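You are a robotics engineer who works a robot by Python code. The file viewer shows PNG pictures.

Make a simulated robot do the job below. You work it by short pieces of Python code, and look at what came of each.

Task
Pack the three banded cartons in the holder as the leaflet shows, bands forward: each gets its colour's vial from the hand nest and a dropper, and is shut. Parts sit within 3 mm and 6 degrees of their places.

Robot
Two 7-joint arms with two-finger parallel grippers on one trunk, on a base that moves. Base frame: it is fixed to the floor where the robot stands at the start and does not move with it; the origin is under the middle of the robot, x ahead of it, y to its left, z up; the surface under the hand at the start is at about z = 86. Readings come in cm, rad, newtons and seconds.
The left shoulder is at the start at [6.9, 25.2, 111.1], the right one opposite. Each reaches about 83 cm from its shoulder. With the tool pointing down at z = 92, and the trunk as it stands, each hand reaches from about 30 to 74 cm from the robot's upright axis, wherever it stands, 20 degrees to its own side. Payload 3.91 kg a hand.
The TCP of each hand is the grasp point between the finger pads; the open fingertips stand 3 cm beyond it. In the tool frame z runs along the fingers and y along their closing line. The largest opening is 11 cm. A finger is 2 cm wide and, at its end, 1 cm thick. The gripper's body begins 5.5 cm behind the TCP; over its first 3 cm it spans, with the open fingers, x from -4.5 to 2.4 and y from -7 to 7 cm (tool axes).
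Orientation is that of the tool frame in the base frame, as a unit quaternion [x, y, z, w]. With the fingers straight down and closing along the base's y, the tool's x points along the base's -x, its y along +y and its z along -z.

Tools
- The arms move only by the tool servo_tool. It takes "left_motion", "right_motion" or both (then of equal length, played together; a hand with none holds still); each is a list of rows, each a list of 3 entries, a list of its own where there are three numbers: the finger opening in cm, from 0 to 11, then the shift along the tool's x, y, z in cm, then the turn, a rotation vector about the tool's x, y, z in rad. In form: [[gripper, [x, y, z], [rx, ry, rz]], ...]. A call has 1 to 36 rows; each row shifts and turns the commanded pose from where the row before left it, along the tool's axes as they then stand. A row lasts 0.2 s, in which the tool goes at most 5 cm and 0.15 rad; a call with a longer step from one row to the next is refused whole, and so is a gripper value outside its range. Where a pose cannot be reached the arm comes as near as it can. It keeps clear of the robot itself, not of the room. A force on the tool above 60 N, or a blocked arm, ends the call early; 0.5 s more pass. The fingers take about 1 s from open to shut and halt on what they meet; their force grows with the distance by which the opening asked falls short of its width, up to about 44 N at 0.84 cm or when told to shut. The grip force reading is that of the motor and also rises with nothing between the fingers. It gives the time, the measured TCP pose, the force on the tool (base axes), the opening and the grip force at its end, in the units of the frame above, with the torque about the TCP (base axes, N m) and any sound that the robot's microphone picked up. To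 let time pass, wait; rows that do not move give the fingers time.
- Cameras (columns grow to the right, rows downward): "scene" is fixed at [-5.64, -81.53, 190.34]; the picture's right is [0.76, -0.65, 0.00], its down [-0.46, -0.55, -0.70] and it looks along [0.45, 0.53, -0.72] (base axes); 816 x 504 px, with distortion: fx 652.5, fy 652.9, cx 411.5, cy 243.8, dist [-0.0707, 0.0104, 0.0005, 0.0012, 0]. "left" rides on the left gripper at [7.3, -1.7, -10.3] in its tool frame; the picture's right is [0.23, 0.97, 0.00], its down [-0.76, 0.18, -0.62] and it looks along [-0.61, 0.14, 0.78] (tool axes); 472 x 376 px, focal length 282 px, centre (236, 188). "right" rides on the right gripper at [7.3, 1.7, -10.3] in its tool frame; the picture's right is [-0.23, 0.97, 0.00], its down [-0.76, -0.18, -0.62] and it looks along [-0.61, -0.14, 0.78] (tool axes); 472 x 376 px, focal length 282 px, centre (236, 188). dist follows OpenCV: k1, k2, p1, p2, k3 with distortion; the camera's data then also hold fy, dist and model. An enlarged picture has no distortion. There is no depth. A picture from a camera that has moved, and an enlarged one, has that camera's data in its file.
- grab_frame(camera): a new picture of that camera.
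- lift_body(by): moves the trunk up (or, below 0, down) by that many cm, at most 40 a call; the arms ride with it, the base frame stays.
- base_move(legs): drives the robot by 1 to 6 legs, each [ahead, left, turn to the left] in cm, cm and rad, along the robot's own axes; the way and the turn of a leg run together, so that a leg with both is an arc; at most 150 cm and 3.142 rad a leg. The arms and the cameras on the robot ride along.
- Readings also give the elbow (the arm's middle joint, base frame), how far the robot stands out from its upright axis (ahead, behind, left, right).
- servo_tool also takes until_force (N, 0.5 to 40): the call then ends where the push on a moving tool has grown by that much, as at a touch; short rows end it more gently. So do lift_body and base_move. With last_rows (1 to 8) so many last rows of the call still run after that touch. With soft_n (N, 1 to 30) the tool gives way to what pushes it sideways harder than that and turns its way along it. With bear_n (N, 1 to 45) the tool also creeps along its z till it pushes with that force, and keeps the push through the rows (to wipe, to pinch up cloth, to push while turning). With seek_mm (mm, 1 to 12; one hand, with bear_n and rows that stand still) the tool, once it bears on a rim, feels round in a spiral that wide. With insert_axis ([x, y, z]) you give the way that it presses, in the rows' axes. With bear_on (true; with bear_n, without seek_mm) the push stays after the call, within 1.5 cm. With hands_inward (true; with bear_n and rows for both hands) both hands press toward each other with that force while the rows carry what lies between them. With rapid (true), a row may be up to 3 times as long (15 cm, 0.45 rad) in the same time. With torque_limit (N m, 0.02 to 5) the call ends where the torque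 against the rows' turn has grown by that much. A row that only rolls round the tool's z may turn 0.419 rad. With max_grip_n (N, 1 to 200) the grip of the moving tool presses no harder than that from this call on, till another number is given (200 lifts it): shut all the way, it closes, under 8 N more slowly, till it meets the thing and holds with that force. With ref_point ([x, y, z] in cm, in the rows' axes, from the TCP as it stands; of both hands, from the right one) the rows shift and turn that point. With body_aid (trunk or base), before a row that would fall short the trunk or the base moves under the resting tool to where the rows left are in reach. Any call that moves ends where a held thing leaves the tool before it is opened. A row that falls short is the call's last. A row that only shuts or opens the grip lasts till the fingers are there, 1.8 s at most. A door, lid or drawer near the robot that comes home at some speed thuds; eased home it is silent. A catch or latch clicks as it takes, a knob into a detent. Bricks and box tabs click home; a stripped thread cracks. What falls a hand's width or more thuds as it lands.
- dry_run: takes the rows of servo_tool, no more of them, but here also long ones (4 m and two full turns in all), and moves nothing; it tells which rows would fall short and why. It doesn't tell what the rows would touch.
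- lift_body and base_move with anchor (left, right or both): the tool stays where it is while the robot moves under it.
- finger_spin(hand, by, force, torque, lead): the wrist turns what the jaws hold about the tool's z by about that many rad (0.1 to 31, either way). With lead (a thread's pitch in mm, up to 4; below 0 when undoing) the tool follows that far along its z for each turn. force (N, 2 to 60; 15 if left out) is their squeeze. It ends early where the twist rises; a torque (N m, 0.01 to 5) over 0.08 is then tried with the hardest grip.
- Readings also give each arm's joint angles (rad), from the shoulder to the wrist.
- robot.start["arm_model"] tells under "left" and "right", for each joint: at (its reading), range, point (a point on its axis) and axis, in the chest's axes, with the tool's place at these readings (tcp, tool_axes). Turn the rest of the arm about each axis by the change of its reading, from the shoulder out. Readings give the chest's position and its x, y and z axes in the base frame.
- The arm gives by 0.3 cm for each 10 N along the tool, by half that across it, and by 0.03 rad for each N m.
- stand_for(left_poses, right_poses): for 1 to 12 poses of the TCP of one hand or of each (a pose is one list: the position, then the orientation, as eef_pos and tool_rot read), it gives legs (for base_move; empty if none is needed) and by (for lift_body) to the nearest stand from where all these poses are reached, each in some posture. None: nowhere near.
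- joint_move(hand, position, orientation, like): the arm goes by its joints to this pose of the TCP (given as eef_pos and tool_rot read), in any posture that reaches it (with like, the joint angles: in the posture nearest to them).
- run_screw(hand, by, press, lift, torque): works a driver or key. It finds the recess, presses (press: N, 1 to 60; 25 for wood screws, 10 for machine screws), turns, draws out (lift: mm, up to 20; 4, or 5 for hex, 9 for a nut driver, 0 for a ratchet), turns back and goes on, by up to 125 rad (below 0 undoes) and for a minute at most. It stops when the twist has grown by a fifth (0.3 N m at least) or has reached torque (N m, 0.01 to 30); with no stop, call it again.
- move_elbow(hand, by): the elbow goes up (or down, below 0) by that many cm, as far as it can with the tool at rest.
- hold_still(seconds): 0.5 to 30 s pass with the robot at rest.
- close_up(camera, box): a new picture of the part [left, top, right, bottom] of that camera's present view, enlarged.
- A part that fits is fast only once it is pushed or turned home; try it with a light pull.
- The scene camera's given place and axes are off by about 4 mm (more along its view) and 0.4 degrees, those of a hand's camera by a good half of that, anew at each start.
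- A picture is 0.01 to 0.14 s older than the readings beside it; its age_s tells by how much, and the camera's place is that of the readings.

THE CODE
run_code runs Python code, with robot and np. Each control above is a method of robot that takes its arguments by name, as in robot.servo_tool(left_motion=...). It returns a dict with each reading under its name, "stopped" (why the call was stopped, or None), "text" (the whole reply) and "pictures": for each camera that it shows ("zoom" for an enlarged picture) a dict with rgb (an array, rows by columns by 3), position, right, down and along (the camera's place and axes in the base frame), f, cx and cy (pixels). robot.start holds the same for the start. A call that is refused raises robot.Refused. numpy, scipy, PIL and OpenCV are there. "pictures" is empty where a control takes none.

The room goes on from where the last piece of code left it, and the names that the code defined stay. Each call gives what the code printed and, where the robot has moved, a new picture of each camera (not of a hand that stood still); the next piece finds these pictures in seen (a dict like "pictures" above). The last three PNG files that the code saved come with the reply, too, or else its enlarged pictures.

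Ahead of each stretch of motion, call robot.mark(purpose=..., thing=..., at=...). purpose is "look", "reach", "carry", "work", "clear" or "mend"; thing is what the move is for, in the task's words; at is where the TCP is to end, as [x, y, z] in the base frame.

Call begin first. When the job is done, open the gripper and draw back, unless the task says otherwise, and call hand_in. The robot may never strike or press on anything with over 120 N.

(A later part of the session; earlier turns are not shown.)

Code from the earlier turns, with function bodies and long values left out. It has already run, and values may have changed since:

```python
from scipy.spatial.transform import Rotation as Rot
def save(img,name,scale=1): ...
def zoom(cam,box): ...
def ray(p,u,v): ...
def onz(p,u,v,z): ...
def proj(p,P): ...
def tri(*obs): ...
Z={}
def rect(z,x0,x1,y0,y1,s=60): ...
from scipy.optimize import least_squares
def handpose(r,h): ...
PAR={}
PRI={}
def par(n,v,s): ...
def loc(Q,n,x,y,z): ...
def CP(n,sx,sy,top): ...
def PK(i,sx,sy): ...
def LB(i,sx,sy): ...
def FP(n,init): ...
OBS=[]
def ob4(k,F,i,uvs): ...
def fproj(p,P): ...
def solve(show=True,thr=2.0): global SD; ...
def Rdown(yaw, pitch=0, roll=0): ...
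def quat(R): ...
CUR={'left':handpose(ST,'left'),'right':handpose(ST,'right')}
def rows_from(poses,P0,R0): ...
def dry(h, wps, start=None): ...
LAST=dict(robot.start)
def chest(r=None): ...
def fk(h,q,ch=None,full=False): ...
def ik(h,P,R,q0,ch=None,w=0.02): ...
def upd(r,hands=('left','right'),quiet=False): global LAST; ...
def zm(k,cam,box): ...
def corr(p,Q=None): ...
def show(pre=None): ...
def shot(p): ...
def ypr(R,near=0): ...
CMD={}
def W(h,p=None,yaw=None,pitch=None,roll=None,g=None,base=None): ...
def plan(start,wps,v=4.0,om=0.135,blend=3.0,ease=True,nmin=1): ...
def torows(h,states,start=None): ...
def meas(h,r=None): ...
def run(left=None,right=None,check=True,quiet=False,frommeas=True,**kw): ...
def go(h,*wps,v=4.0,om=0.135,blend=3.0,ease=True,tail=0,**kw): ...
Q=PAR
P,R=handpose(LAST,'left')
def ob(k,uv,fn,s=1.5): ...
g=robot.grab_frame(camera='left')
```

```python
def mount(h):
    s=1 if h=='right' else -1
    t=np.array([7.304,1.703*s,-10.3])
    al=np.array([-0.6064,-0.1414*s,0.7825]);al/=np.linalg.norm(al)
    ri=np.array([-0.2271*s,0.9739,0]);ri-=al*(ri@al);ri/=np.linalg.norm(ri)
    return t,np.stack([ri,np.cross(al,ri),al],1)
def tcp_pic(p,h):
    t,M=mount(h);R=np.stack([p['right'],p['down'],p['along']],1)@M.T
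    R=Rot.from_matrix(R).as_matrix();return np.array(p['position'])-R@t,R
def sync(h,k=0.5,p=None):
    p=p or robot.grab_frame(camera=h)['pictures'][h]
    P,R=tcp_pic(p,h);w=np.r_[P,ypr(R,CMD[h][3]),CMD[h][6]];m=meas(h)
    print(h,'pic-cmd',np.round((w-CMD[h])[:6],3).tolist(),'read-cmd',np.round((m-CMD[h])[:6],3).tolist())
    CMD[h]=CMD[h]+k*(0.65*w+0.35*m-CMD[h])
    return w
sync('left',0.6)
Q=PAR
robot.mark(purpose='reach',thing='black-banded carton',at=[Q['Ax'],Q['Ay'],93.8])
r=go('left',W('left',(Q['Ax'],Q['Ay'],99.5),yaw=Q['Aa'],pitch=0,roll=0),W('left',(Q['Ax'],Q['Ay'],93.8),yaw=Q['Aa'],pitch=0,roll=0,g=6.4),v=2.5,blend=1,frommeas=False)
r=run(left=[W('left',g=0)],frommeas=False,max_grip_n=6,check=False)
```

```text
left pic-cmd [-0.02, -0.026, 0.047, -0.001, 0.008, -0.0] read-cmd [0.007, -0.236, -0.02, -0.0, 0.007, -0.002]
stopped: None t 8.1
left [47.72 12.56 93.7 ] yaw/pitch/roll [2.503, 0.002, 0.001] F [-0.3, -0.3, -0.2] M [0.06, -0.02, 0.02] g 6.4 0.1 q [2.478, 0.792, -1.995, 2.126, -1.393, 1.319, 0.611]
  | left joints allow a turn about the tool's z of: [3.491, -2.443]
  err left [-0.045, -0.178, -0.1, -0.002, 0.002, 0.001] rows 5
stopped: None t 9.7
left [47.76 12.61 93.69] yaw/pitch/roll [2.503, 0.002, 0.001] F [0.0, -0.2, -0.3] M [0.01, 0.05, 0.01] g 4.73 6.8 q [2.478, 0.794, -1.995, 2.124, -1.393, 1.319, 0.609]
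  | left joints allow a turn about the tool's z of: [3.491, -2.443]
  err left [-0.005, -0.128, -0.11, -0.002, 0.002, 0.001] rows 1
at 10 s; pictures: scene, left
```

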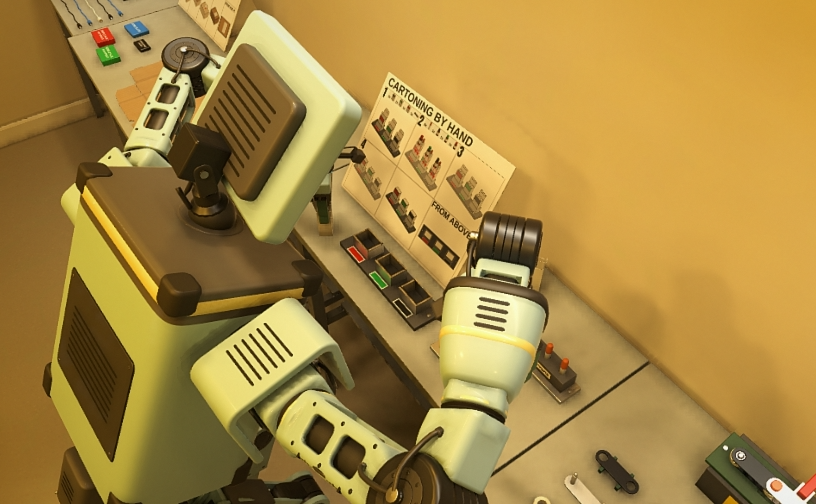

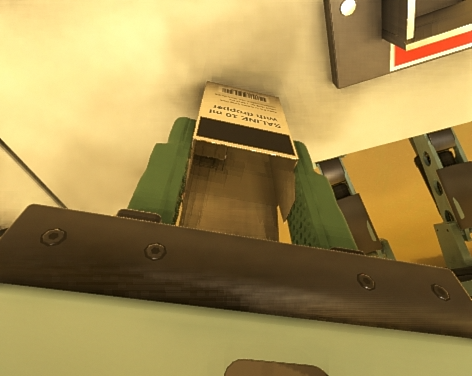

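```python
zm('l10','left',[170,70,320,190]);zm('sc','scene',[300,130,380,240]);zm('l11','left',[160,135,320,250]);sync('left',0.0)
```

```text
left pic-cmd [0.138, -0.156, -0.194, -0.001, 0.002, -0.001] read-cmd [-0.005, -0.128, -0.11, -0.002, 0.002, 0.001]
at 10 s; pictures: 075_zoom.png, 076_zoom.png, 077_zoom.png
```

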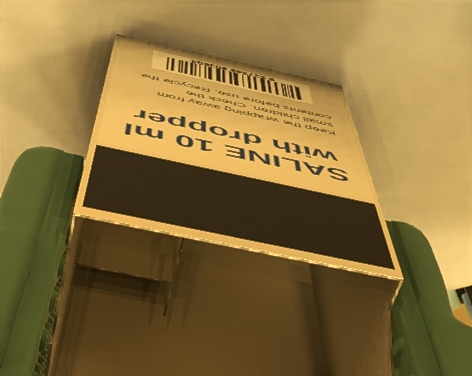

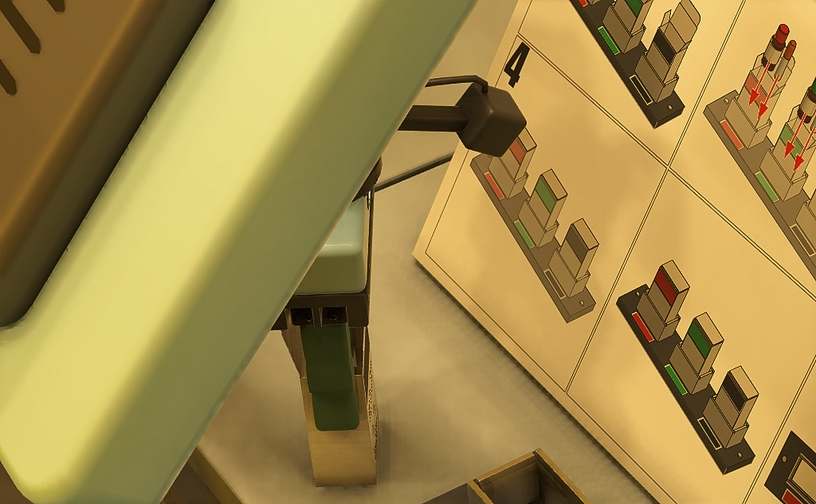

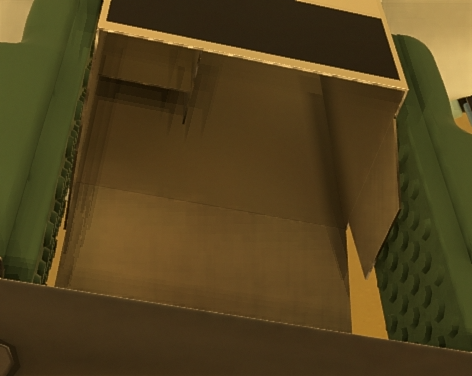

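```python
def toolcam(p,h):
    t,M=mount(h);q=dict(p);q['position']=t;q['right'],q['down'],q['along']=M.T;q['shot']=None;q['ep']=1
    return corr(q)
def cpts(cs): return np.array([[sx*PAR['cw']*0+sx*PAR['cd']/2,sy*PAR['cw']/2,t*PAR['ch']] for sx,sy,t in cs])
def inhand(k,h,uvs,cs,pitch=0,sr=0.02):
    # carton frame (x back,y left,z up, origin bottom centre) in the tool frame
    q=toolcam(Z[k],h);X=cpts(cs);R0=Rdown(0,pitch).T
    def f(x):
        R=R0@Rot.from_rotvec(x[3:]).as_matrix()
        return np.r_[(np.array([fproj(q,R@p+x[:3]) for p in X])-uvs).ravel()/1.5,x[3:]/np.array([0.01,sr,0.01])]
    s=least_squares(f,np.r_[R0@np.array([0,0,-7.7]),0,0,0]);print('in hand',s.x[:3],np.round(s.x[3:],3).tolist(),'res',s.fun[:-3]*1.5)
    return s.x[:3],R0@Rot.from_rotvec(s.x[3:]).as_matrix()
FR=[(-1,-1,0),(-1,1,0),(-1,-1,1),(-1,1,1)]
tA,RA=inhand('l10','left',np.array([(116,34),(342,85),(74,215),(403,281)]),FR)
def pocket(i,z): return loc(PAR,'H',0,i*PAR['Hp'],z)
print(pocket(-1,0),pocket(0,0),pocket(1,0))
```

```text
in hand [-0.01  0.06  7.77] [-0.005, 0.01, 0.002] res [ 0.3  -0.39 -0.06  0.61 -0.23  0.12  0.07 -0.27]
[ 49.08 -17.23   0.  ] [49.89 -8.27  0.  ] [50.7  0.7  0. ]
at 10 s; pictures: none, as the robot has not moved
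```

```python
sync('left',0.6)
Ha=PAR['Ha'];Rt=Rdown(Ha)
tgt=pocket(-1,PAR['zt']+PAR['pz']+0.9)-Rt@tA
print(tgt)
robot.mark(purpose='carry',thing='black-banded carton',at=list(pocket(-1,95.0)))
c=CMD['left']
r=go('left',W('left',(c[0],c[1],101),yaw=2.4),W('left',(47.5,-3,102),yaw=1.1),W('left',tgt+[0,0,2.0],yaw=Ha+0.02),W('left',tgt,yaw=Ha,pitch=0,roll=0),frommeas=False)
```

```text
left pic-cmd [0.138, -0.156, -0.194, -0.001, 0.002, -0.001] read-cmd [-0.005, -0.128, -0.11, -0.002, 0.002, 0.001]
[ 49.06 -17.29  98.59]
stopped: None t 14.6
left [ 48.78 -17.37  98.82] yaw/pitch/roll [-0.09, 0.004, -0.004] F [0.7, -0.1, -0.1] M [0.0, 0.0, 0.0] g 4.73 6.6 q [2.3, -0.058, -1.618, 1.466, -1.347, 1.531, -1.717]
  | left joints allow a turn about the tool's z of: [1.222, -4.712]
  err left [-0.28, -0.077, 0.234, 0.0, 0.004, -0.004] rows 22
at 15 s; pictures: scene, left
```

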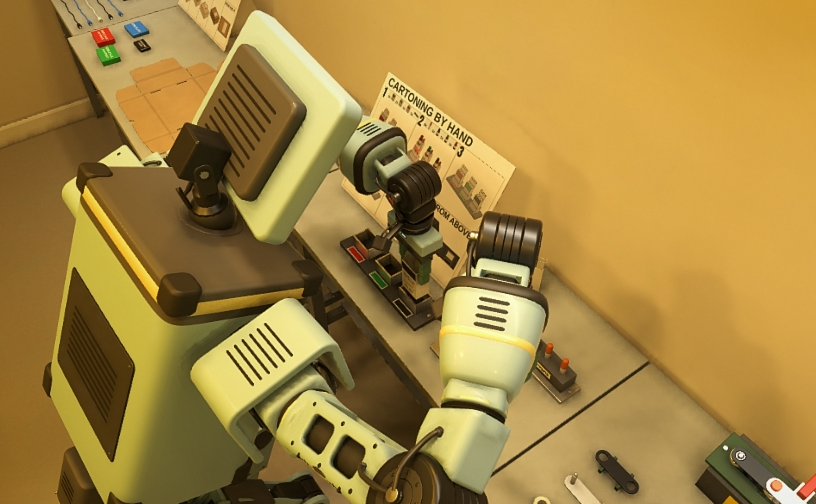

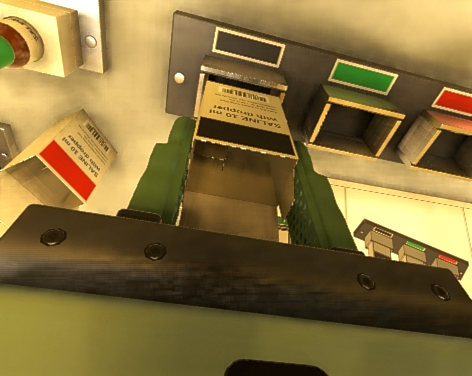

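```python
zm('l12','left',[180,15,310,125]);zm('l13','left',[295,50,425,165]);zm('sc2','scene',[375,255,455,330]);sync('left',0.0)
```

```text
left pic-cmd [-0.185, 0.108, 0.288, 0.001, 0.007, -0.004] read-cmd [-0.28, -0.077, 0.234, 0.0, 0.004, -0.004]
at 15 s; pictures: 083_zoom.png, 084_zoom.png, 085_zoom.png
```

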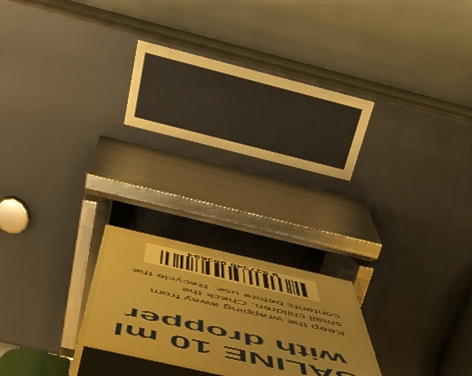

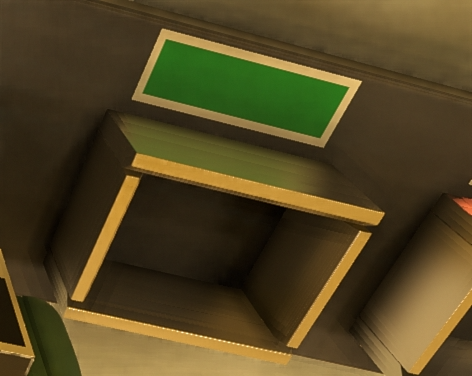

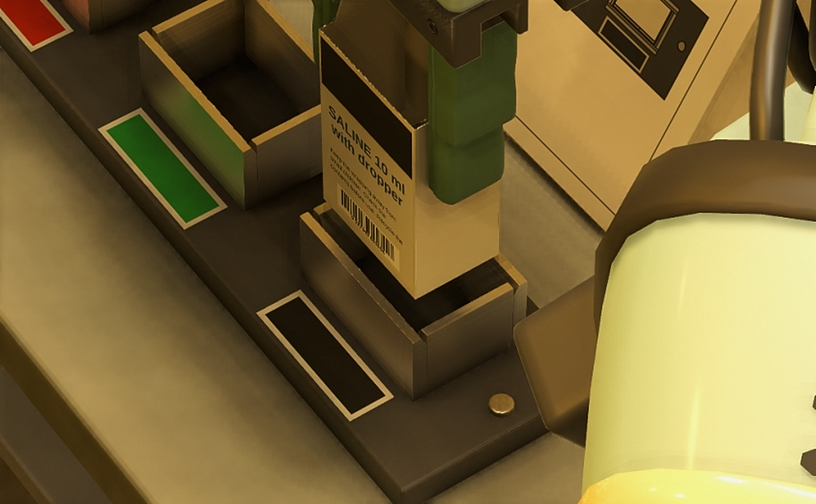

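```python
ob4('l12',LB,-1,[(138,40),(374,101),(349,180),(124,123)]);ob4('l12',PK,-1,[(87,174),(382,244),None,None])
ob4('l13',LB,0,[(162,29),(362,81),(324,147),(132,99)]);ob4('l13',PK,0,[(136,153),(385,213),(288,362),(66,314)])
solve(False);show(('H','zt','c','p','left','bz'))
def tcp_vis(k,h):
    # TCP pose from the calibrated camera pose of that shot
    q=corr(Z[k]);c=toolcam(Z[k],h)
    R=np.stack([q['right'],q['down'],q['along']],1)@np.stack([c['right'],c['down'],c['along']],1).T
    R=Rot.from_matrix(R).as_matrix();return q['position']-R@c['position'],R
P,R=tcp_vis('l12','left');print(P,ypr(R))
cb=P+R@tA;print('carton bottom',cb,'pocket',pocket(-1,0),'tilt',(R@RA)[:,2])
X=cpts([(-1,-1,0),(-1,1,0),(1,-1,0),(-1,-1,1)]);Xw=(R@RA@X.T).T+cb
print(proj(corr(Z['l12']),Xw[:2]),proj(corr(Z['sc2']),Xw))
```

```text
rms 0.5084086507995016
  big s2 [311. 260.] [-2.83 -1.23]
leftt0 -0.124±0.063; leftr0 -0.001±0.002; leftt1 -0.121±0.112; leftr1 -0.000±0.002; leftt2 -0.156±0.130; leftr2 -0.000±0.002; zt 85.963±0.190; cw 4.761±0.018; cd 2.910±0.016; ch 7.360±0.035; Hx 49.891±0.051; Hy -8.236±0.050; Ha -0.090±0.002; Hp 9.001±0.021; pw 5.921±0.019; pd 4.078±0.017; pz 3.968±0.036; bz 1.240±0.035; p00 57.242±0.144; p01 -48.554±0.129; p02 93.321±0.196; p10 57.611±0.140; p11 -44.567±0.122; p12 93.319±0.196; p20 57.948±0.150; p21 -40.594±0.116; p22 93.320±0.202
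[ 48.87 -17.22  98.89] [-0.09  0.01 -0.  ]
carton bottom [ 48.93 -17.19  91.12] pocket [ 49.09 -17.2    0.  ] tilt [0.   0.01 1.  ]
[[107.06 224.09]
 [352.99 280.74]] [[415.48 297.79]
 [323.34 196.67]
 [496.59 253.95]
 [415.77 128.14]]
at 15 s; pictures: none, as the robot has not moved
```

```python
def setvis(k,h):
    P,R=tcp_vis(k,h);CMD[h]=np.r_[P,ypr(R,CMD[h][3]),CMD[h][6]];return P,R
P,R=setvis('l12','left')
d=pocket(-1,cb[2])-cb
p1=P+d+[0,0,-0.6];p2=p1.copy();p2[2]=P[2]-(cb[2]-87.2)-0.25
r=go('left',W('left',p1),W('left',p2),v=0.6,blend=0.2,ease=False,frommeas=False,until_force=3)
```

```text
stopped: stopped in row 4 (left hand): the force on the tool changed by as much as was asked; the commanded pose now lies on the row's line, as far along as the tool got t 16.0
left [ 48.96 -17.44  97.49] yaw/pitch/roll [-0.09, 0.002, -0.004] F [-0.3, -0.1, -0.6] M [0.03, 0.03, -0.02] g 4.73 6.3 q [2.276, -0.061, -1.634, 1.464, -1.368, 1.513, -1.717]
  | left joints allow a turn about the tool's z of: [1.222, -4.887]
  | stopped in row 4 (left hand): the force on the tool changed by as much as was asked; the commanded pose now lies on the row's line, as far along as the tool got
  err left [-0.061, -0.215, 2.77, 0.0, -0.005, 0.0] rows 7
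at 16 s; pictures: scene, left
```

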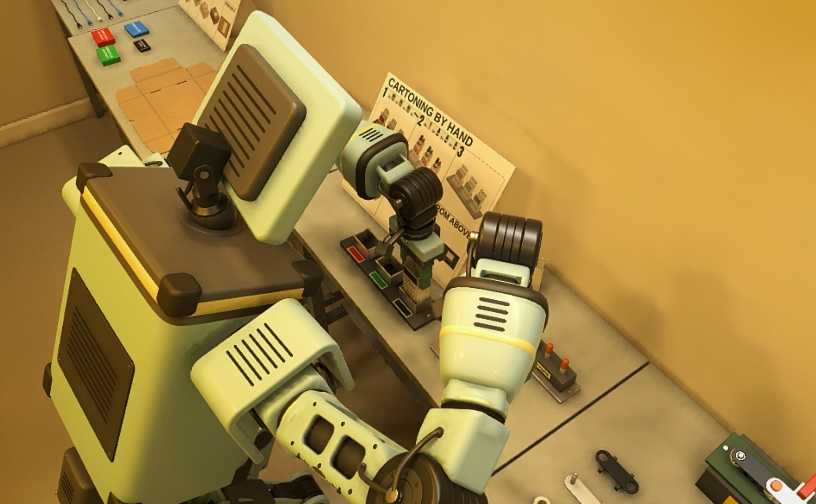

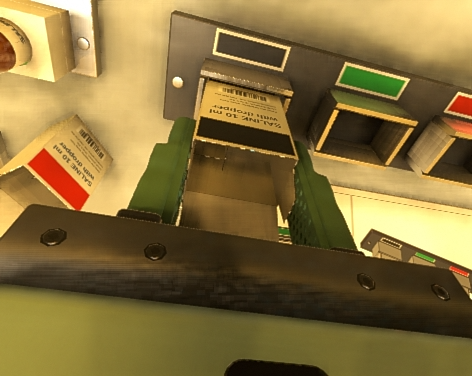

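```python
zm('l14','left',[185,20,305,120]);zm('sc3','scene',[375,255,455,330]);sync('left',0.0)
```

```text
left pic-cmd [0.077, 0.202, -0.104, 0.001, 0.001, -0.002] read-cmd [0.0, 0.0, 0.0, 0.0, 0.0, 0.0]
at 16 s; pictures: 090_zoom.png, 091_zoom.png
```

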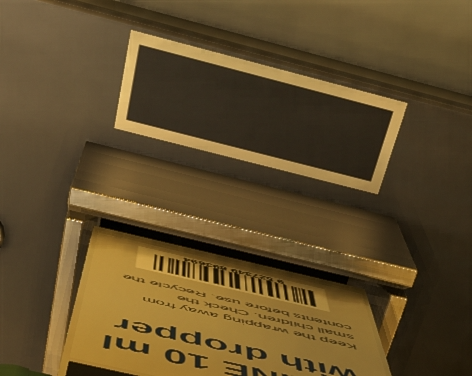

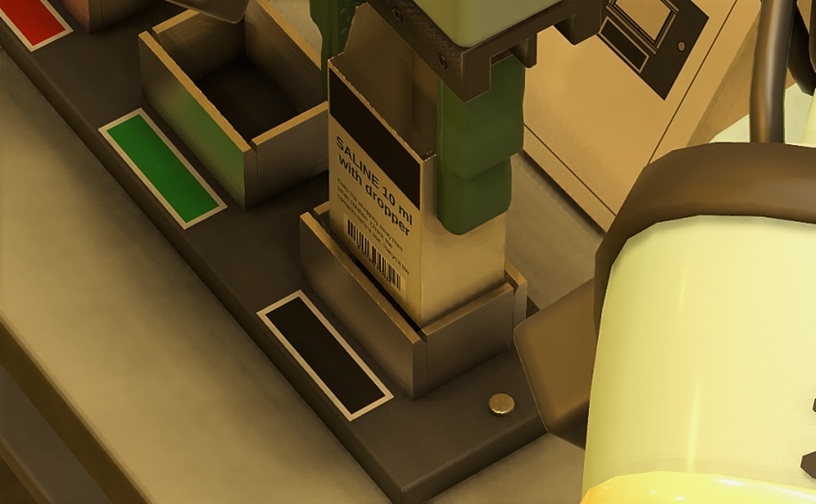

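```python
ob4('l14',LB,-1,[(131,30),(407,103),(378,194),(115,128)]);ob4('l14',PK,-1,[(71,188),(417,271),None,None])
solve(False);show(('H','zt','left'))
P,R=tcp_vis('l14','left');print(P,ypr(R))
cb=P+R@tA;print('carton bottom',cb,'pocket',pocket(-1,0),'tilt',(R@RA)[:,2])
Xw=(R@RA@X.T).T+cb
print(proj(corr(Z['l14']),Xw[:2]),proj(corr(Z['sc3']),Xw))
```

```text
rms 0.5031420557852678
  big s2 [311. 260.] [-2.86 -1.23]
leftt0 -0.144±0.060; leftr0 -0.001±0.002; leftt1 -0.112±0.110; leftr1 0.000±0.002; leftt2 -0.154±0.129; leftr2 0.000±0.002; zt 85.957±0.186; Hx 49.888±0.048; Hy -8.219±0.046; Ha -0.090±0.002; Hp 9.000±0.020
[ 49.06 -17.28  97.41] [-0.09  0.   -0.01]
carton bottom [ 49.1  -17.27  89.64] pocket [ 49.08 -17.18   0.  ] tilt [0.01 0.01 1.  ]
[[ 95.21 227.24]
 [365.71 289.53]] [[421.78 328.75]
 [330.19 228.05]
 [502.12 285.15]
 [422.67 161.25]]
at 16 s; pictures: none, as the robot has not moved
```

```python
P,R=setvis('l14','left')
d=pocket(-1,cb[2])-cb
p1=P+d+[0,0,-0.1];p2=p1.copy();p2[2]=P[2]-(cb[2]-87.2)-0.25
r=run(left=[W('left',p1)]+plan(W('left',p1),[W('left',p2)],v=0.45,ease=False),frommeas=False,until_force=4)
```

```text
stopped: stopped in row 7 (left hand): the force on the tool changed by as much as was asked; the commanded pose now lies on the row's line, as far along as the tool got t 18.2
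left [ 49.08 -17.43  94.94] yaw/pitch/roll [-0.09, 0.004, -0.004] F [-0.8, -0.1, 0.3] M [0.01, -0.01, 0.02] g 4.73 6.7 q [2.238, -0.061, -1.665, 1.475, -1.405, 1.48, -1.71]
  | left joints allow a turn about the tool's z of: [1.222, -4.887]
  | stopped in row 7 (left hand): the force on the tool changed by as much as was asked; the commanded pose now lies on the row's line, as far along as the tool got
  err left [0.038, -0.235, 0.22, -0.0, 0.0, 0.002] rows 7
at 18 s; pictures: scene, left
```

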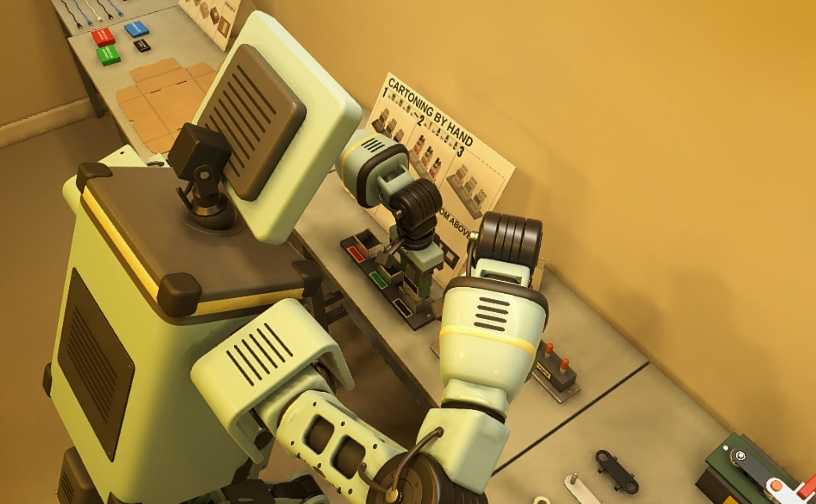

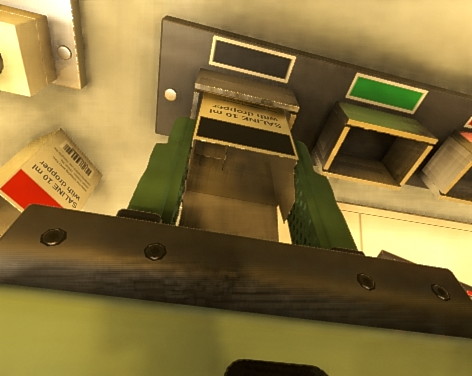

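```python
sync('left',0.65)
robot.mark(purpose='clear',thing='black-banded carton',at=[44,21,106])
c=CMD['left'].copy()
w0=W('left',g=6.4)
st=[w0]+plan(w0,[W('left',(c[0],c[1],104.5),g=6.6),W('left',(44,21,106),yaw=-0.09,pitch=0,roll=0,g=7)],blend=2.0)
r=run(left=st,frommeas=False)
Q=PAR
robot.mark(purpose='reach',thing='red-banded carton',at=[Q['Bx'],Q['By'],93.8])
q1,e=ik('right',np.array([Q['Bx'],Q['By'],106.5]),Rdown(Q['Ba']),np.array([2.4,0.8,-1.3,1.7,-1.2,1.8,-1.2]));print(q1,e)
r=upd(robot.joint_move(hand='right',position=[Q['Bx'],Q['By'],106.5],orientation=quat(Rdown(Q['Ba'])),like=q1.tolist()),('right',))
CMD['right']=np.array([Q['Bx'],Q['By'],106.5,Q['Ba'],0,0,11])
```

```text
left pic-cmd [0.022, 0.16, 0.007, -0.0, 0.0, -0.0] read-cmd [0.0, 0.0, 0.0, 0.0, 0.0, 0.0]
stopped: None t 22.0
left [ 43.97  21.1  106.12] yaw/pitch/roll [-0.09, 0.002, -0.004] F [-0.3, -0.1, 0.3] M [0.0, -0.02, -0.02] g 6.97 0.0 q [2.365, 1.103, -1.443, 2.175, -1.234, 1.806, -2.11]
  | left joints allow a turn about the tool's z of: [0.873, -5.236]
  err left [-0.03, 0.1, 0.12, -0.0, 0.002, -0.004] rows 15
[ 2.3   0.77 -1.46  1.72 -1.36  1.81 -1.12] 4.24116870995952e-06
stopped: None t 26.2
right [ 55.73 -30.24 106.64] yaw/pitch/roll [-1.028, 0.002, 0.001] F [-1.0, 0.1, -0.1] M [-0.03, 0.02, 0.01] g 10.98 0.0 q [2.295, 0.77, -1.417, 1.724, -1.37, 1.843, -1.117]
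at 26 s; pictures: scene, right, left
```

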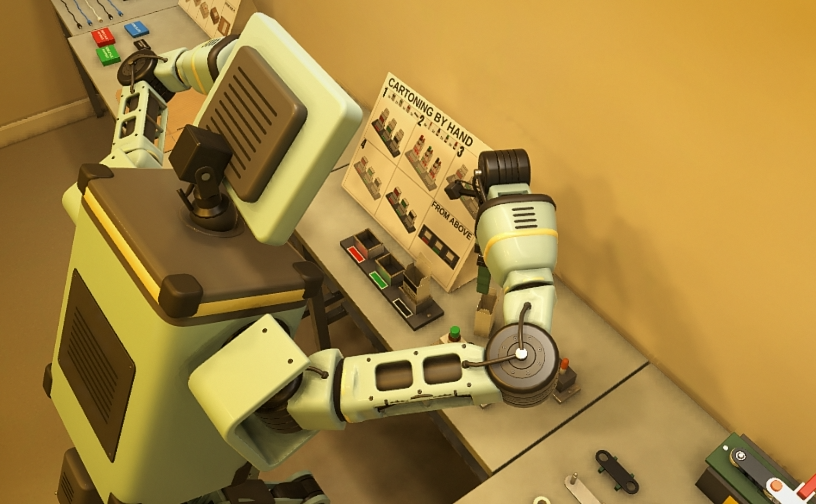

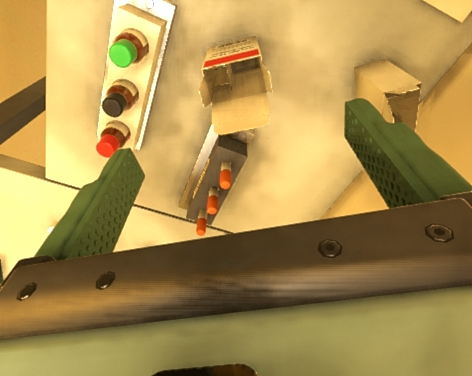

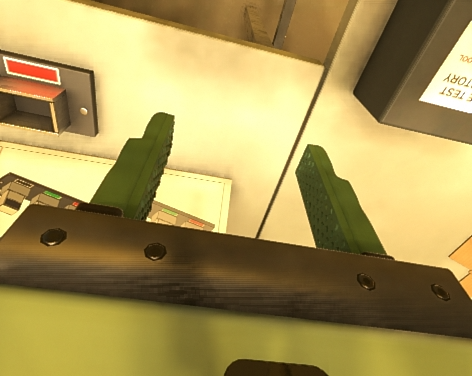

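```python
zm('r6','right',[175,30,305,140]);zm('r7','right',[60,20,200,165]);zm('r8','right',[340,45,445,135])
```

```text
at 26 s; pictures: 101_zoom.png, 102_zoom.png, 103_zoom.png
```

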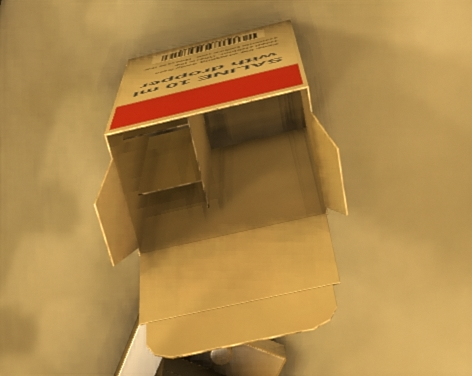

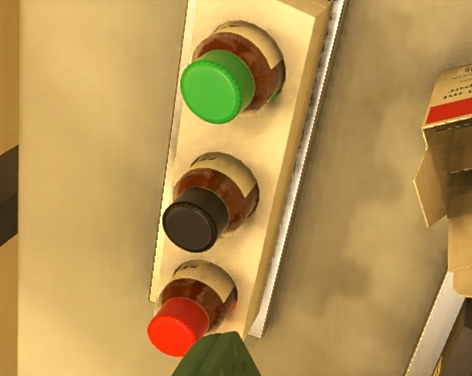

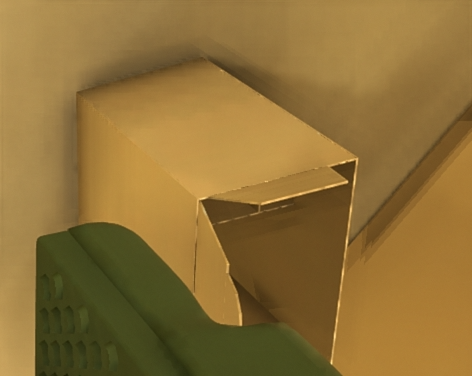

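```python
zm('r9','right',[160,130,290,240]);zm('sc4','scene',[375,250,455,330]);zm('r10','right',[300,90,472,230])
```

```text
at 26 s; pictures: 104_zoom.png, 105_zoom.png, 106_zoom.png
```

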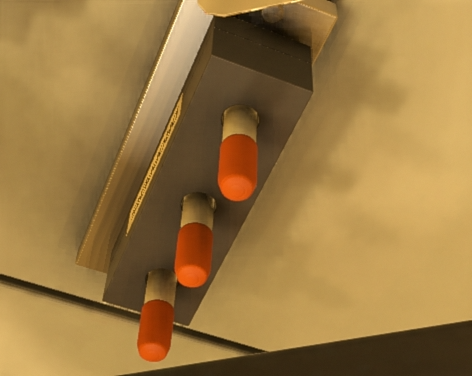

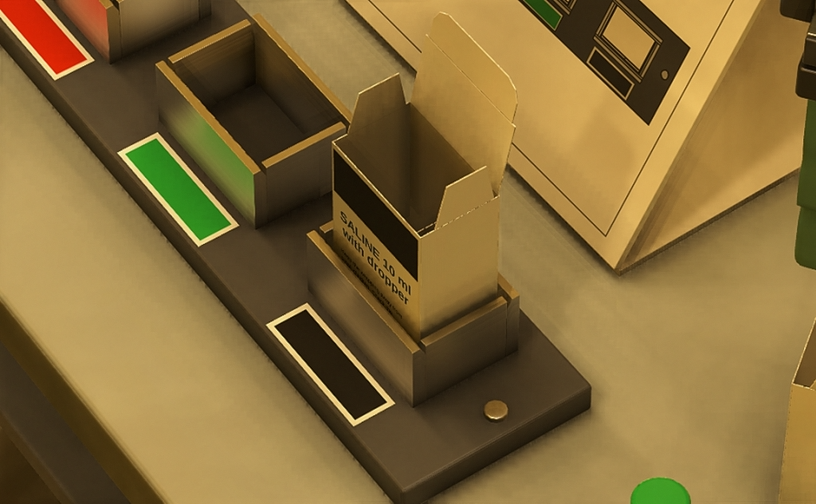

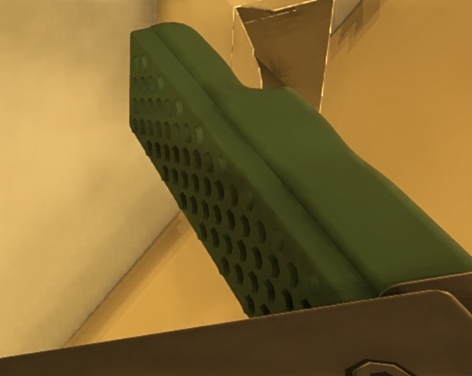

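```python
ob('r6',(128,60),CP('B',-1,-1,0));ob('r6',(291,21),CP('B',-1,1,0));ob('r6',(105,133),CP('B',-1,-1,1));ob('r6',(307,85),CP('B',-1,1,1));ob('r6',(326,211),CP('B',1,1,1),2)
ob('r7',(212,92),FP('vg',0));ob('r7',(190,227),FP('vk',0));ob('r7',(171,335),FP('vr',0))
ob('r8',(77,93),CP('C',1,-1,0));ob('r8',(204,57),CP('C',-1,-1,0));ob('r8',(198,199),CP('C',1,-1,1));ob('r8',(357,159),CP('C',-1,-1,1))
ob('r9',(237,183),FP('p2',0),2);ob('r9',(193,271),FP('p1',0),2);ob('r9',(154,346),FP('p0',0),2);ob('r9',(103,301),FP('d1',0));ob('r9',(189,325),FP('d2',0))
solve(False);show()
P,R=tcp_vis('r6','right');print(P,ypr(R))
q=corr(Z['r8']);print('table edge',onz(q,352,240,PAR['zt']),onz(q,470,105,PAR['zt']))
q=corr(Z['r6'])
def toloc(n,P):
    a=PAR[n+'a'];c,s=np.cos(a),np.sin(a);d=P[:2]-[PAR[n+'x'],PAR[n+'y']];return np.array([c*d[0]+s*d[1],-s*d[0]+c*d[1],P[2]-PAR['zt']])
for nm,(a,b) in {'lid crease far':(('r6',340,283),('s2',470,190)),}.items(): pass
for k,uv in [('lidL',(340,283)),('lidR',(139,325))]:
    o,d=ray(q,*uv);ts=np.linspace(10,30,2001);L=np.array([toloc('B',o+t*d) for t in ts]);i=np.argmin(abs(np.hypot(L[:,0]-1.455,L[:,2]-7.36)-2.87)+(L[:,2]<7.4)*10);print(k,L[i])
for k,(a,b) in {'div front':((188,258),(164,245)),'div back':((274,194),(262,178)),'rib1':((210,242),(181,233)),'rib2':((255,208),(233,196))}.items():
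    X,e=tri((corr(Z['l1']),*a),(corr(Z['l4']),*b));print(k,toloc('A',X),e)
```

```text
rms 0.5235077629368207
  big s2 [311. 260.] [-3.76 -1.58]
  big r1 [240. 297.] [-2.51  1.69]
scenet0 -0.256±0.236; scener0 0.001±0.002; scenet1 -0.047±0.230; scener1 -0.003±0.002; scenet2 0.564±0.218; scener2 -0.001±0.002; leftt0 -0.126±0.056; leftr0 -0.001±0.002; leftt1 -0.088±0.105; leftr1 -0.000±0.002; leftt2 -0.217±0.127; leftr2 0.001±0.002; rightt0 0.082±0.088; rightr0 0.002±0.002; rightt1 -0.024±0.115; rightr1 -0.000±0.002; rightt2 0.080±0.127; rightr2 -0.001±0.002; zt 86.096±0.167; cw 4.753±0.015; cd 2.920±0.014; ch 7.336±0.030; Ax 47.778±0.053; Ay 12.765±0.051; Aa 2.503±0.004; Bx 55.677±0.059; By -30.182±0.057; Ba -1.034±0.004; Cx 70.288±0.078; Cy -28.454±0.068; Ca -2.551±0.008; Hx 49.867±0.041; Hy -8.214±0.040; Ha -0.091±0.002; Hp 8.988±0.016; pw 5.910±0.016; pd 4.073±0.015; pz 3.945±0.034; bz 1.221±0.034; lw 4.982±0.015; l0 -3.990±0.013; l1 -2.410±0.013; n10 43.994±0.094; n11 -41.944±0.079; n12 89.949±0.198; n20 47.539±0.100; n21 -42.277±0.076; n22 89.950±0.198; vr0 45.929±0.073; vr1 -39.891±0.070; vr2 93.733±0.159; vg0 46.783±0.066; vg1 -30.956±0.064; vg2 93.721±0.161; vk0 46.366±0.073; vk1 -35.443±0.071; vk2 93.731±0.160; d10 55.258±0.091; d11 -50.243±0.085; d12 89.988±0.171; d20 58.785±0.095; d21 -50.597±0.087; d22 89.964±0.172; p00 57.180±0.090; p01 -48.464±0.082; p02 93.386±0.164; p10 57.552±0.085; p11 -44.489±0.077; p12 93.389±0.163; p20 57.896±0.085; p21 -40.527±0.076; p22 93.391±0.165; ox 0.132±0.084; oy 0.071±0.101; oa 0.001±0.001
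[ 55.71 -30.2  106.54] [-1.03  0.   -0.  ]
table edge [ 76.83 -28.33  86.1 ] [ 77.22 -24.56  86.1 ]
lidL [ 2.07  2.32 10.16]
lidR [ 2.04 -2.36 10.17]
div front [-1.29 -0.15  6.18] [0.040465591784916946, 0.0404655917849136]
div back [ 1.39 -0.3   5.93] [0.004706343953242241, 0.00470634395327386]
rib1 [-0.68 -0.67  5.06] [0.010666133735557014, 0.010666133735551019]
rib2 [ 0.77 -0.67  5.06] [0.005544873138851441, 0.005544873138863194]
at 26 s; pictures: none, as the robot has not moved
```

```python
setvis('r6','right');Q=PAR
r=go('right',W('right',(Q['Bx'],Q['By'],100),yaw=Q['Ba'],pitch=0,roll=0,g=7.2),W('right',(Q['Bx'],Q['By'],93.8),yaw=Q['Ba'],pitch=0,roll=0,g=6.4),v=2.2,blend=1,frommeas=False)
r=run(right=[W('right',g=0)],frommeas=False,max_grip_n=6,check=False)
zm('r11','right',[155,70,305,190]);sync('right',0)
```

```text
stopped: None t 28.1
right [ 55.84 -29.96  93.79] yaw/pitch/roll [-1.031, -0.004, 0.002] F [-0.4, -0.6, 0.0] M [0.0, 0.02, 0.01] g 6.49 0.1 q [2.093, 0.817, -1.545, 1.82, -1.546, 1.604, -1.107]
  | right joints allow a turn about the tool's z of: [4.014, -1.745]
  err right [0.163, 0.222, -0.01, 0.003, -0.004, 0.002] rows 8
stopped: None t 29.7
right [ 55.75 -30.11  93.8 ] yaw/pitch/roll [-1.031, -0.004, 0.002] F [0.5, 0.1, 1.4] M [-0.04, 0.02, -0.01] g 4.75 7.2 q [2.094, 0.82, -1.543, 1.822, -1.546, 1.606, -1.107]
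  | right joints allow a turn about the tool's z of: [4.014, -1.745]
  err right [0.073, 0.072, 0.0, 0.003, -0.004, 0.002] rows 1
right pic-cmd [0.12, -0.023, 0.095, 0.003, -0.002, 0.002] read-cmd [0.073, 0.072, 0.0, 0.003, -0.004, 0.002]
at 30 s; pictures: scene, right, 110_zoom.png
```

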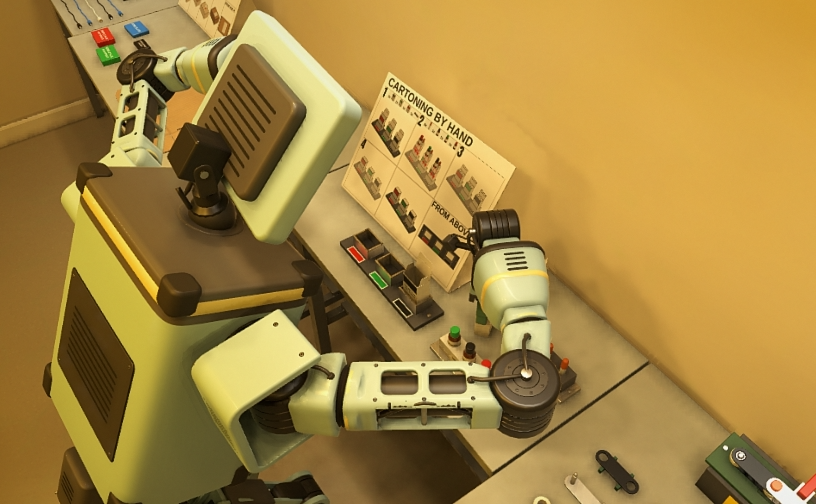

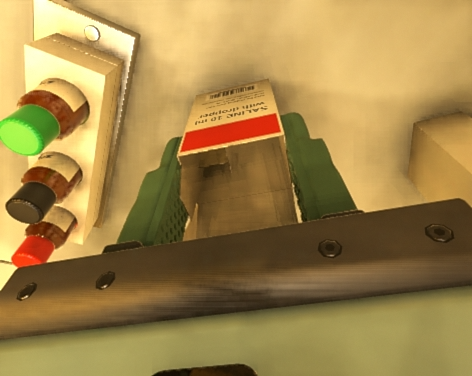

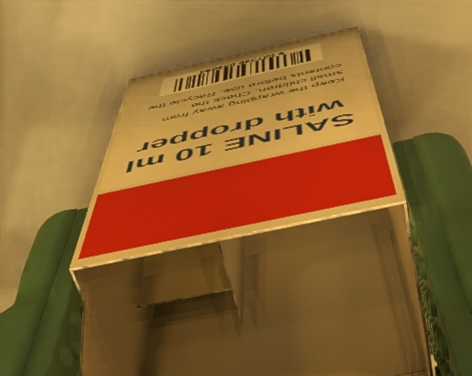

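```python
tB,RB=inhand('r11','right',np.array([(131,79),(357,27),(70,269),(406,202)]),FR)
sync('right',0.5)
Ha=PAR['Ha'];Rt=Rdown(Ha)
tgt=pocket(1,PAR['zt']+PAR['pz']+0.7)-Rt@tB
print(tgt)
robot.mark(purpose='carry',thing='red-banded carton',at=list(pocket(1,95.0)))
c=CMD['right']
r=go('right',W('right',(c[0]-0.3,c[1]+0.5,108.5),yaw=-0.95),W('right',(50,-12,109),yaw=-0.35),W('right',tgt+[0,0,4.5],yaw=Ha),W('right',tgt,yaw=Ha,pitch=0,roll=0),blend=4,frommeas=False)
zm('r12','right',[160,10,295,125]);zm('r13','right',[0,50,175,200]);sync('right',0)
```

```text
in hand [-0.07  0.12  7.78] [0.004, 0.002, -0.002] res [-1.07  0.37  0.89 -0.13  0.46 -0.03 -0.34 -0.12]
right pic-cmd [0.12, -0.023, 0.095, 0.003, -0.002, 0.002] read-cmd [0.073, 0.072, 0.0, 0.003, -0.004, 0.002]
[50.6   0.63 98.52]
stopped: None t 33.0
right [50.5   0.81 98.33] yaw/pitch/roll [-0.094, -0.002, 0.006] F [0.3, -0.4, -0.3] M [-0.02, 0.0, 0.04] g 4.75 7.1 q [2.213, 0.012, -1.548, 1.485, -1.431, 1.602, -1.569]
  | right joints allow a turn about the tool's z of: [4.887, -1.396]
  err right [-0.1, 0.182, -0.193, -0.003, -0.002, 0.006] rows 14
right pic-cmd [0.03, 0.131, -0.114, -0.002, -0.004, 0.003] read-cmd [-0.1, 0.182, -0.193, -0.003, -0.002, 0.006]
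at 33 s; pictures: scene, right, 116_zoom.png, 117_zoom.png
```

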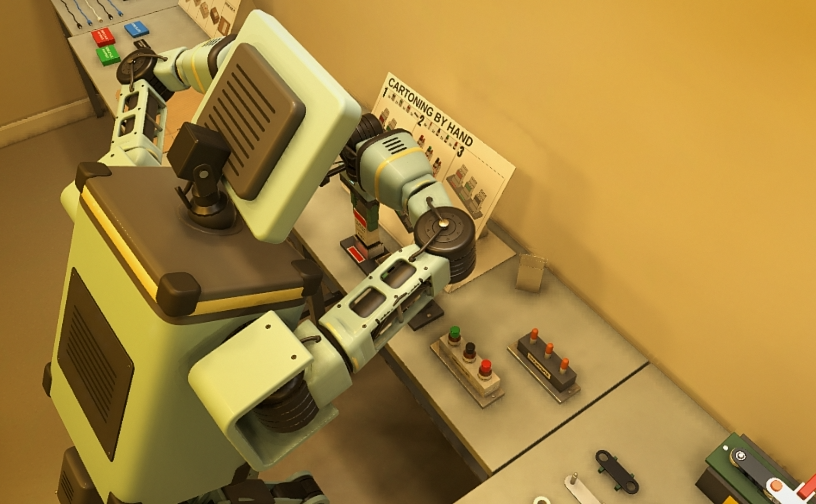

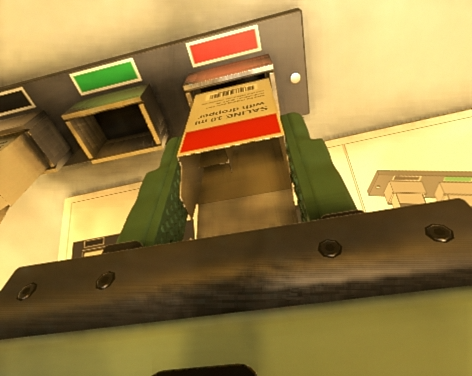

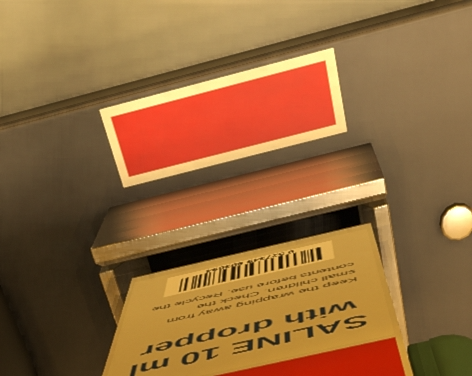

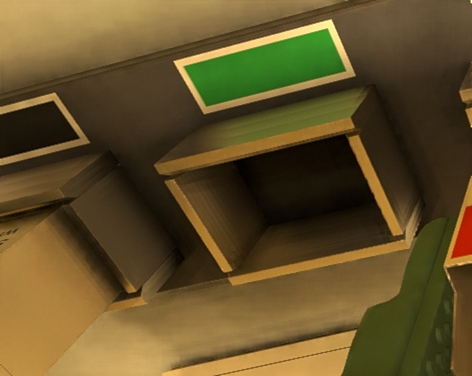

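```python
ob4('r12',LB,1,[(99,110),(333,47),(347,131),(124,187)]);ob4('r12',PK,1,[(91,249),(385,178),None,None])
ob4('r13',LB,0,[(174,61),(332,19),(356,76),(204,114)]);ob4('r13',PK,0,[(155,165),(351,118),(411,248),(232,285)]);ob4('r13',LB,-1,[None,(56,93),(90,142),None])
solve(False);show(('H','zt','right','c'))
tB,RB=inhand('r11','right',np.array([(131,79),(357,27),(70,269),(406,202)]),FR)
P,R=tcp_vis('r12','right');print(P,ypr(R))
cb=P+R@tB;print('carton bottom',cb,'pocket',pocket(1,0),'tilt',(R@RB)[:,2],'yaw',np.arctan2((R@RB)[1,0],(R@RB)[0,0]))
Xw=(R@RB@X.T).T+cb
print(proj(corr(Z['r12']),Xw[:2]))
```

```text
rms 0.5136171220952817
  big s2 [311. 260.] [-3.74 -1.58]
  big r1 [240. 297.] [-2.52  1.72]
  big l13 [ 66. 314.] [-2.6   1.55]
rightt0 0.092±0.066; rightr0 0.002±0.002; rightt1 -0.015±0.108; rightr1 -0.001±0.002; rightt2 0.088±0.122; rightr2 -0.001±0.001; zt 86.091±0.159; cw 4.753±0.015; cd 2.919±0.014; ch 7.337±0.028; Hx 49.867±0.041; Hy -8.216±0.040; Ha -0.091±0.002; Hp 8.987±0.014
in hand [-0.09  0.12  7.79] [0.003, 0.002, -0.002] res [-1.06  0.37  0.89 -0.13  0.46 -0.04 -0.35 -0.12]
[50.64  0.76 98.4 ] [-0.09 -0.    0.  ]
carton bottom [50.71  0.9  90.62] pocket [50.68  0.73  0.  ] tilt [ 0.01 -0.01  1.  ] yaw -0.0954899742698191
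Traceback (most recent call last):
  File "code43", line 8, in <module>
    print(proj(corr(Z['r12']),Xw[:2]))
          ~~~~^^^^^^^^^^^^^^^^^^^^^^^
  File "code4", line 21, in proj
    P=np.atleast_2d(np.array(P,float))-p['position']
      ~~~~~~~~~~~~~~~~~~~~~~~~~~~~~~~~^~~~~~~~~~~~~~
ValueError: operands could not be broadcast together with shapes (1,2) (3,)
at 33 s; pictures: none, as the robot has not moved
```

```python
XC=cpts([(-1,-1,0),(-1,1,0),(1,-1,0),(-1,-1,1)])
print(proj(corr(Z['r12']),((R@RB@XC.T).T+cb)[:2]))
P,R=setvis('r12','right')
d=pocket(1,cb[2])-cb
p1=P+d+[0,0,-0.25];p2=p1.copy();p2[2]=P[2]-(cb[2]-87.3)-0.3
w1=W('right',p1,yaw=CMD['right'][3]+0.004)
r=run(right=[w1]+plan(w1,[W('right',p2,base=w1)],v=0.5,ease=False),frommeas=False,until_force=4.5)
```

```text
[[133.5  279.05]
 [371.39 224.28]]
stopped: stopped in row 8 (right hand): the force on the tool changed by as much as was asked; the commanded pose now lies on the row's line, as far along as the tool got t 35.4
right [50.5   0.51 95.  ] yaw/pitch/roll [-0.088, -0.0, 0.0] F [-0.1, 1.9, 1.0] M [0.05, 0.07, -0.04] g 4.74 6.6 q [2.162, 0.021, -1.588, 1.51, -1.482, 1.559, -1.566]
  | right joints allow a turn about the tool's z of: [4.712, -1.396]
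  | stopped in row 8 (right hand): the force on the tool changed by as much as was asked; the commanded pose now lies on the row's line, as far along as the tool got
  err right [-0.111, -0.086, 0.215, 0.001, 0.004, -0.003] rows 8
at 35 s; pictures: scene, right
```

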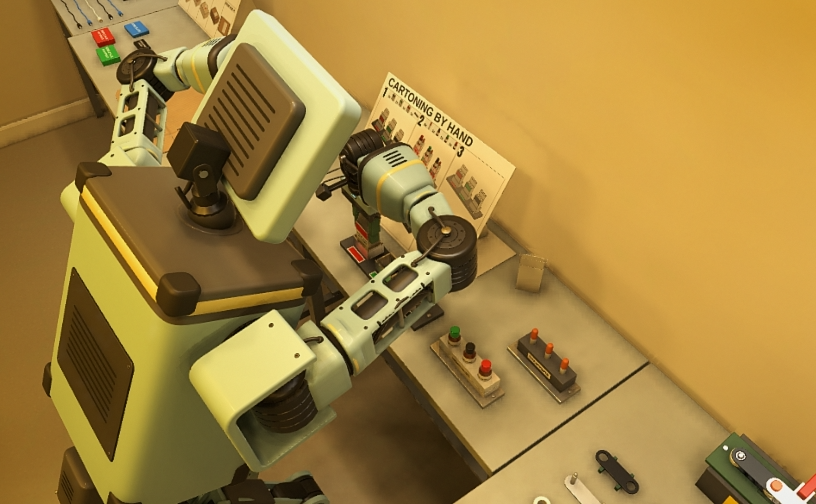

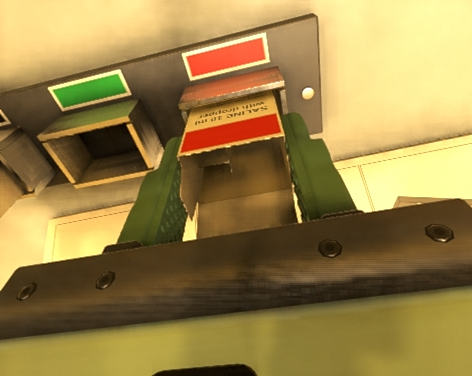

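```python
def handpts(g=7,h='right'):
    s=1 if h=='right' else -1
    pts=[(x,y,z,0) for x in(-2.4,2.4) for y in np.linspace(-7,7,8) for z in(-5.5,-8.5,-12)]
    pts+=[(-4.5,y,z,0) for y in(-4,0,4) for z in(-5.5,-8.5,-12)]
    pts+=[(8.0,1.9*s,-11.3,2.3),(0,0,-14,4.6),(0,0,-19,7.0)]
    pts+=[(x,y*(g/2+1.2),z,0) for x in(-1.1,1.1) for y in(-1,1) for z in (3,0,-3)]
    return np.array(pts)
nw=np.array([np.cos(-0.091),np.sin(-0.091),0]);pw0=np.array([76.83,-28.33,0])
LBL=np.array([58.9,22.5,86.0]);LTL=np.array([74.1,21.8,112.2]);LTR=np.array([71.2,-20.2,112.2])
def dleaf(P):
    e1=LTR-LTL;e2=LBL-LTL;d=P-LTL
    a=np.clip(d@e1/(e1@e1),0,1);b=np.clip(d@e2/(e2@e2),0,1)
    return np.linalg.norm(d-a[:,None]*e1-b[:,None]*e2,axis=1)
def clear(w,h='right'):
    H=handpts(w[6],h);P=H[:,:3]@Rdown(*w[3:6]).T+w[:3]
    return np.array([((pw0-P)@nw-H[:,3]).min(),(dleaf(P)-H[:,3]).min()])
Q=PAR
for pt in(-0.3,-0.35,-0.4,-0.45):
    p=loc(Q,'C',0.5,0,Q['zt']+7.7);w=np.r_[p,Q['Ca'],pt,0,7]
    w2=np.r_[loc(Q,'H',0.5,0,95+4),Q['Ha'],pt,0,7]
    print(pt,clear(w),clear(w2))
PT=-0.4
Rc=Rdown(Q['Ca'],PT);gC=loc(Q,'C',0.5,0,Q['zt']+7.7);preC=gC-Rc[:,2]*8.5
print(gC,preC)
CUR['right']=handpose(LAST,'right')
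print(dry('right',[((50.6,0.6,104.5),-0.09),((55,-22,107),-1.4,-0.2),(preC,Q['Ca'],PT),(gC,Q['Ca'],PT),(gC+[-1,0,4],Q['Ca'],PT),((58,-27,108),-1.8,PT),((50.4,-12,108.5),-0.3,PT),((50.4,-8.3,106),-0.09,PT),((50.4,-8.3,95),-0.09,PT),((53.5,-8.6,103.5),-0.09,PT)]))
```

```text
-0.3 [0.05 3.14] [15.56  8.84]
-0.35 [0.56 3.38] [14.66  8.39]
-0.4 [1.09 3.5 ] [13.78  7.45]
-0.45 [1.61 3.55] [12.92  6.51]
[ 69.88 -28.73  93.79] [ 67.13 -30.58 101.62]
every row is in reach
at 35 s; pictures: scene
```

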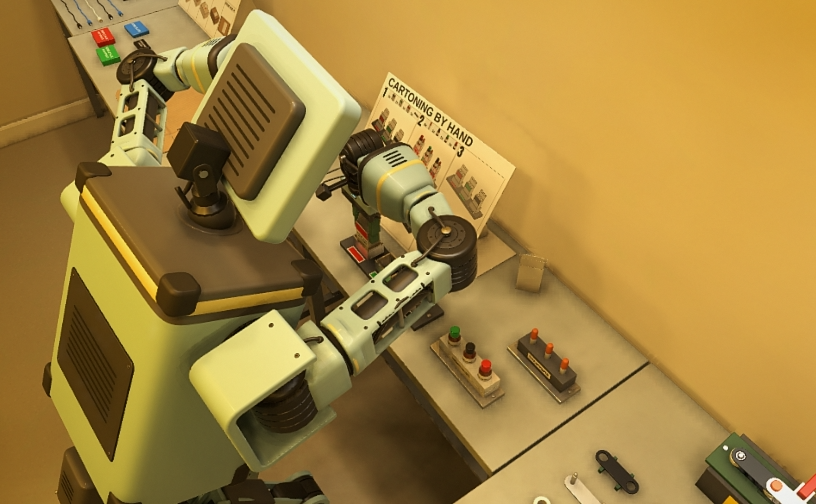

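```python
sync('right',0.65)
PT=-0.43
Rc=Rdown(Q['Ca'],PT);gC=loc(Q,'C',0.5,0,Q['zt']+7.7);preC=gC-Rc[:,2]*8.0
c=CMD['right'].copy();w0=W('right',g=6.4)
s1_=[w0]+plan(w0,[W('right',(c[0],c[1],104.5),g=6.6),W('right',(52,-18,106),yaw=-0.9,pitch=-0.1,g=7),W('right',(60,-31,105),yaw=-2.2,pitch=-0.35,g=7),W('right',preC,yaw=Q['Ca'],pitch=PT,roll=0,g=7)],blend=2.5)
print(len(s1_),np.array([clear(w) for w in s1_]).min(0))
assert np.array([clear(w) for w in s1_]).min()>1.5
robot.mark(purpose='clear',thing='red-banded carton',at=[c[0],c[1],104.5])
robot.mark(purpose='reach',thing='green-banded carton',at=list(gC))
r=run(right=s1_,frommeas=False)
zm('r14','right',[160,40,320,190]);zm('sc5','scene',[335,200,445,330])
```

```text
right pic-cmd [-0.033, -0.031, -0.081, 0.002, 0.0, 0.002] read-cmd [0.0, 0.0, 0.0, 0.0, 0.0, 0.0]
24 [3.99 5.21]
stopped: None t 41.1
right [ 67.06 -30.69 101.05] yaw/pitch/roll [-2.55, -0.431, -0.004] F [1.1, -0.6, 0.2] M [0.01, 0.01, 0.01] g 6.94 0.0 q [2.22, 0.813, -1.58, 1.581, -1.545, 1.244, 0.19]
  | right joints allow a turn about the tool's z of: [2.793, -3.142]
  err right [-0.048, -0.1, -0.013, 0.0, -0.001, -0.004] rows 24
at 41 s; pictures: scene, right, 128_zoom.png, 129_zoom.png
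```

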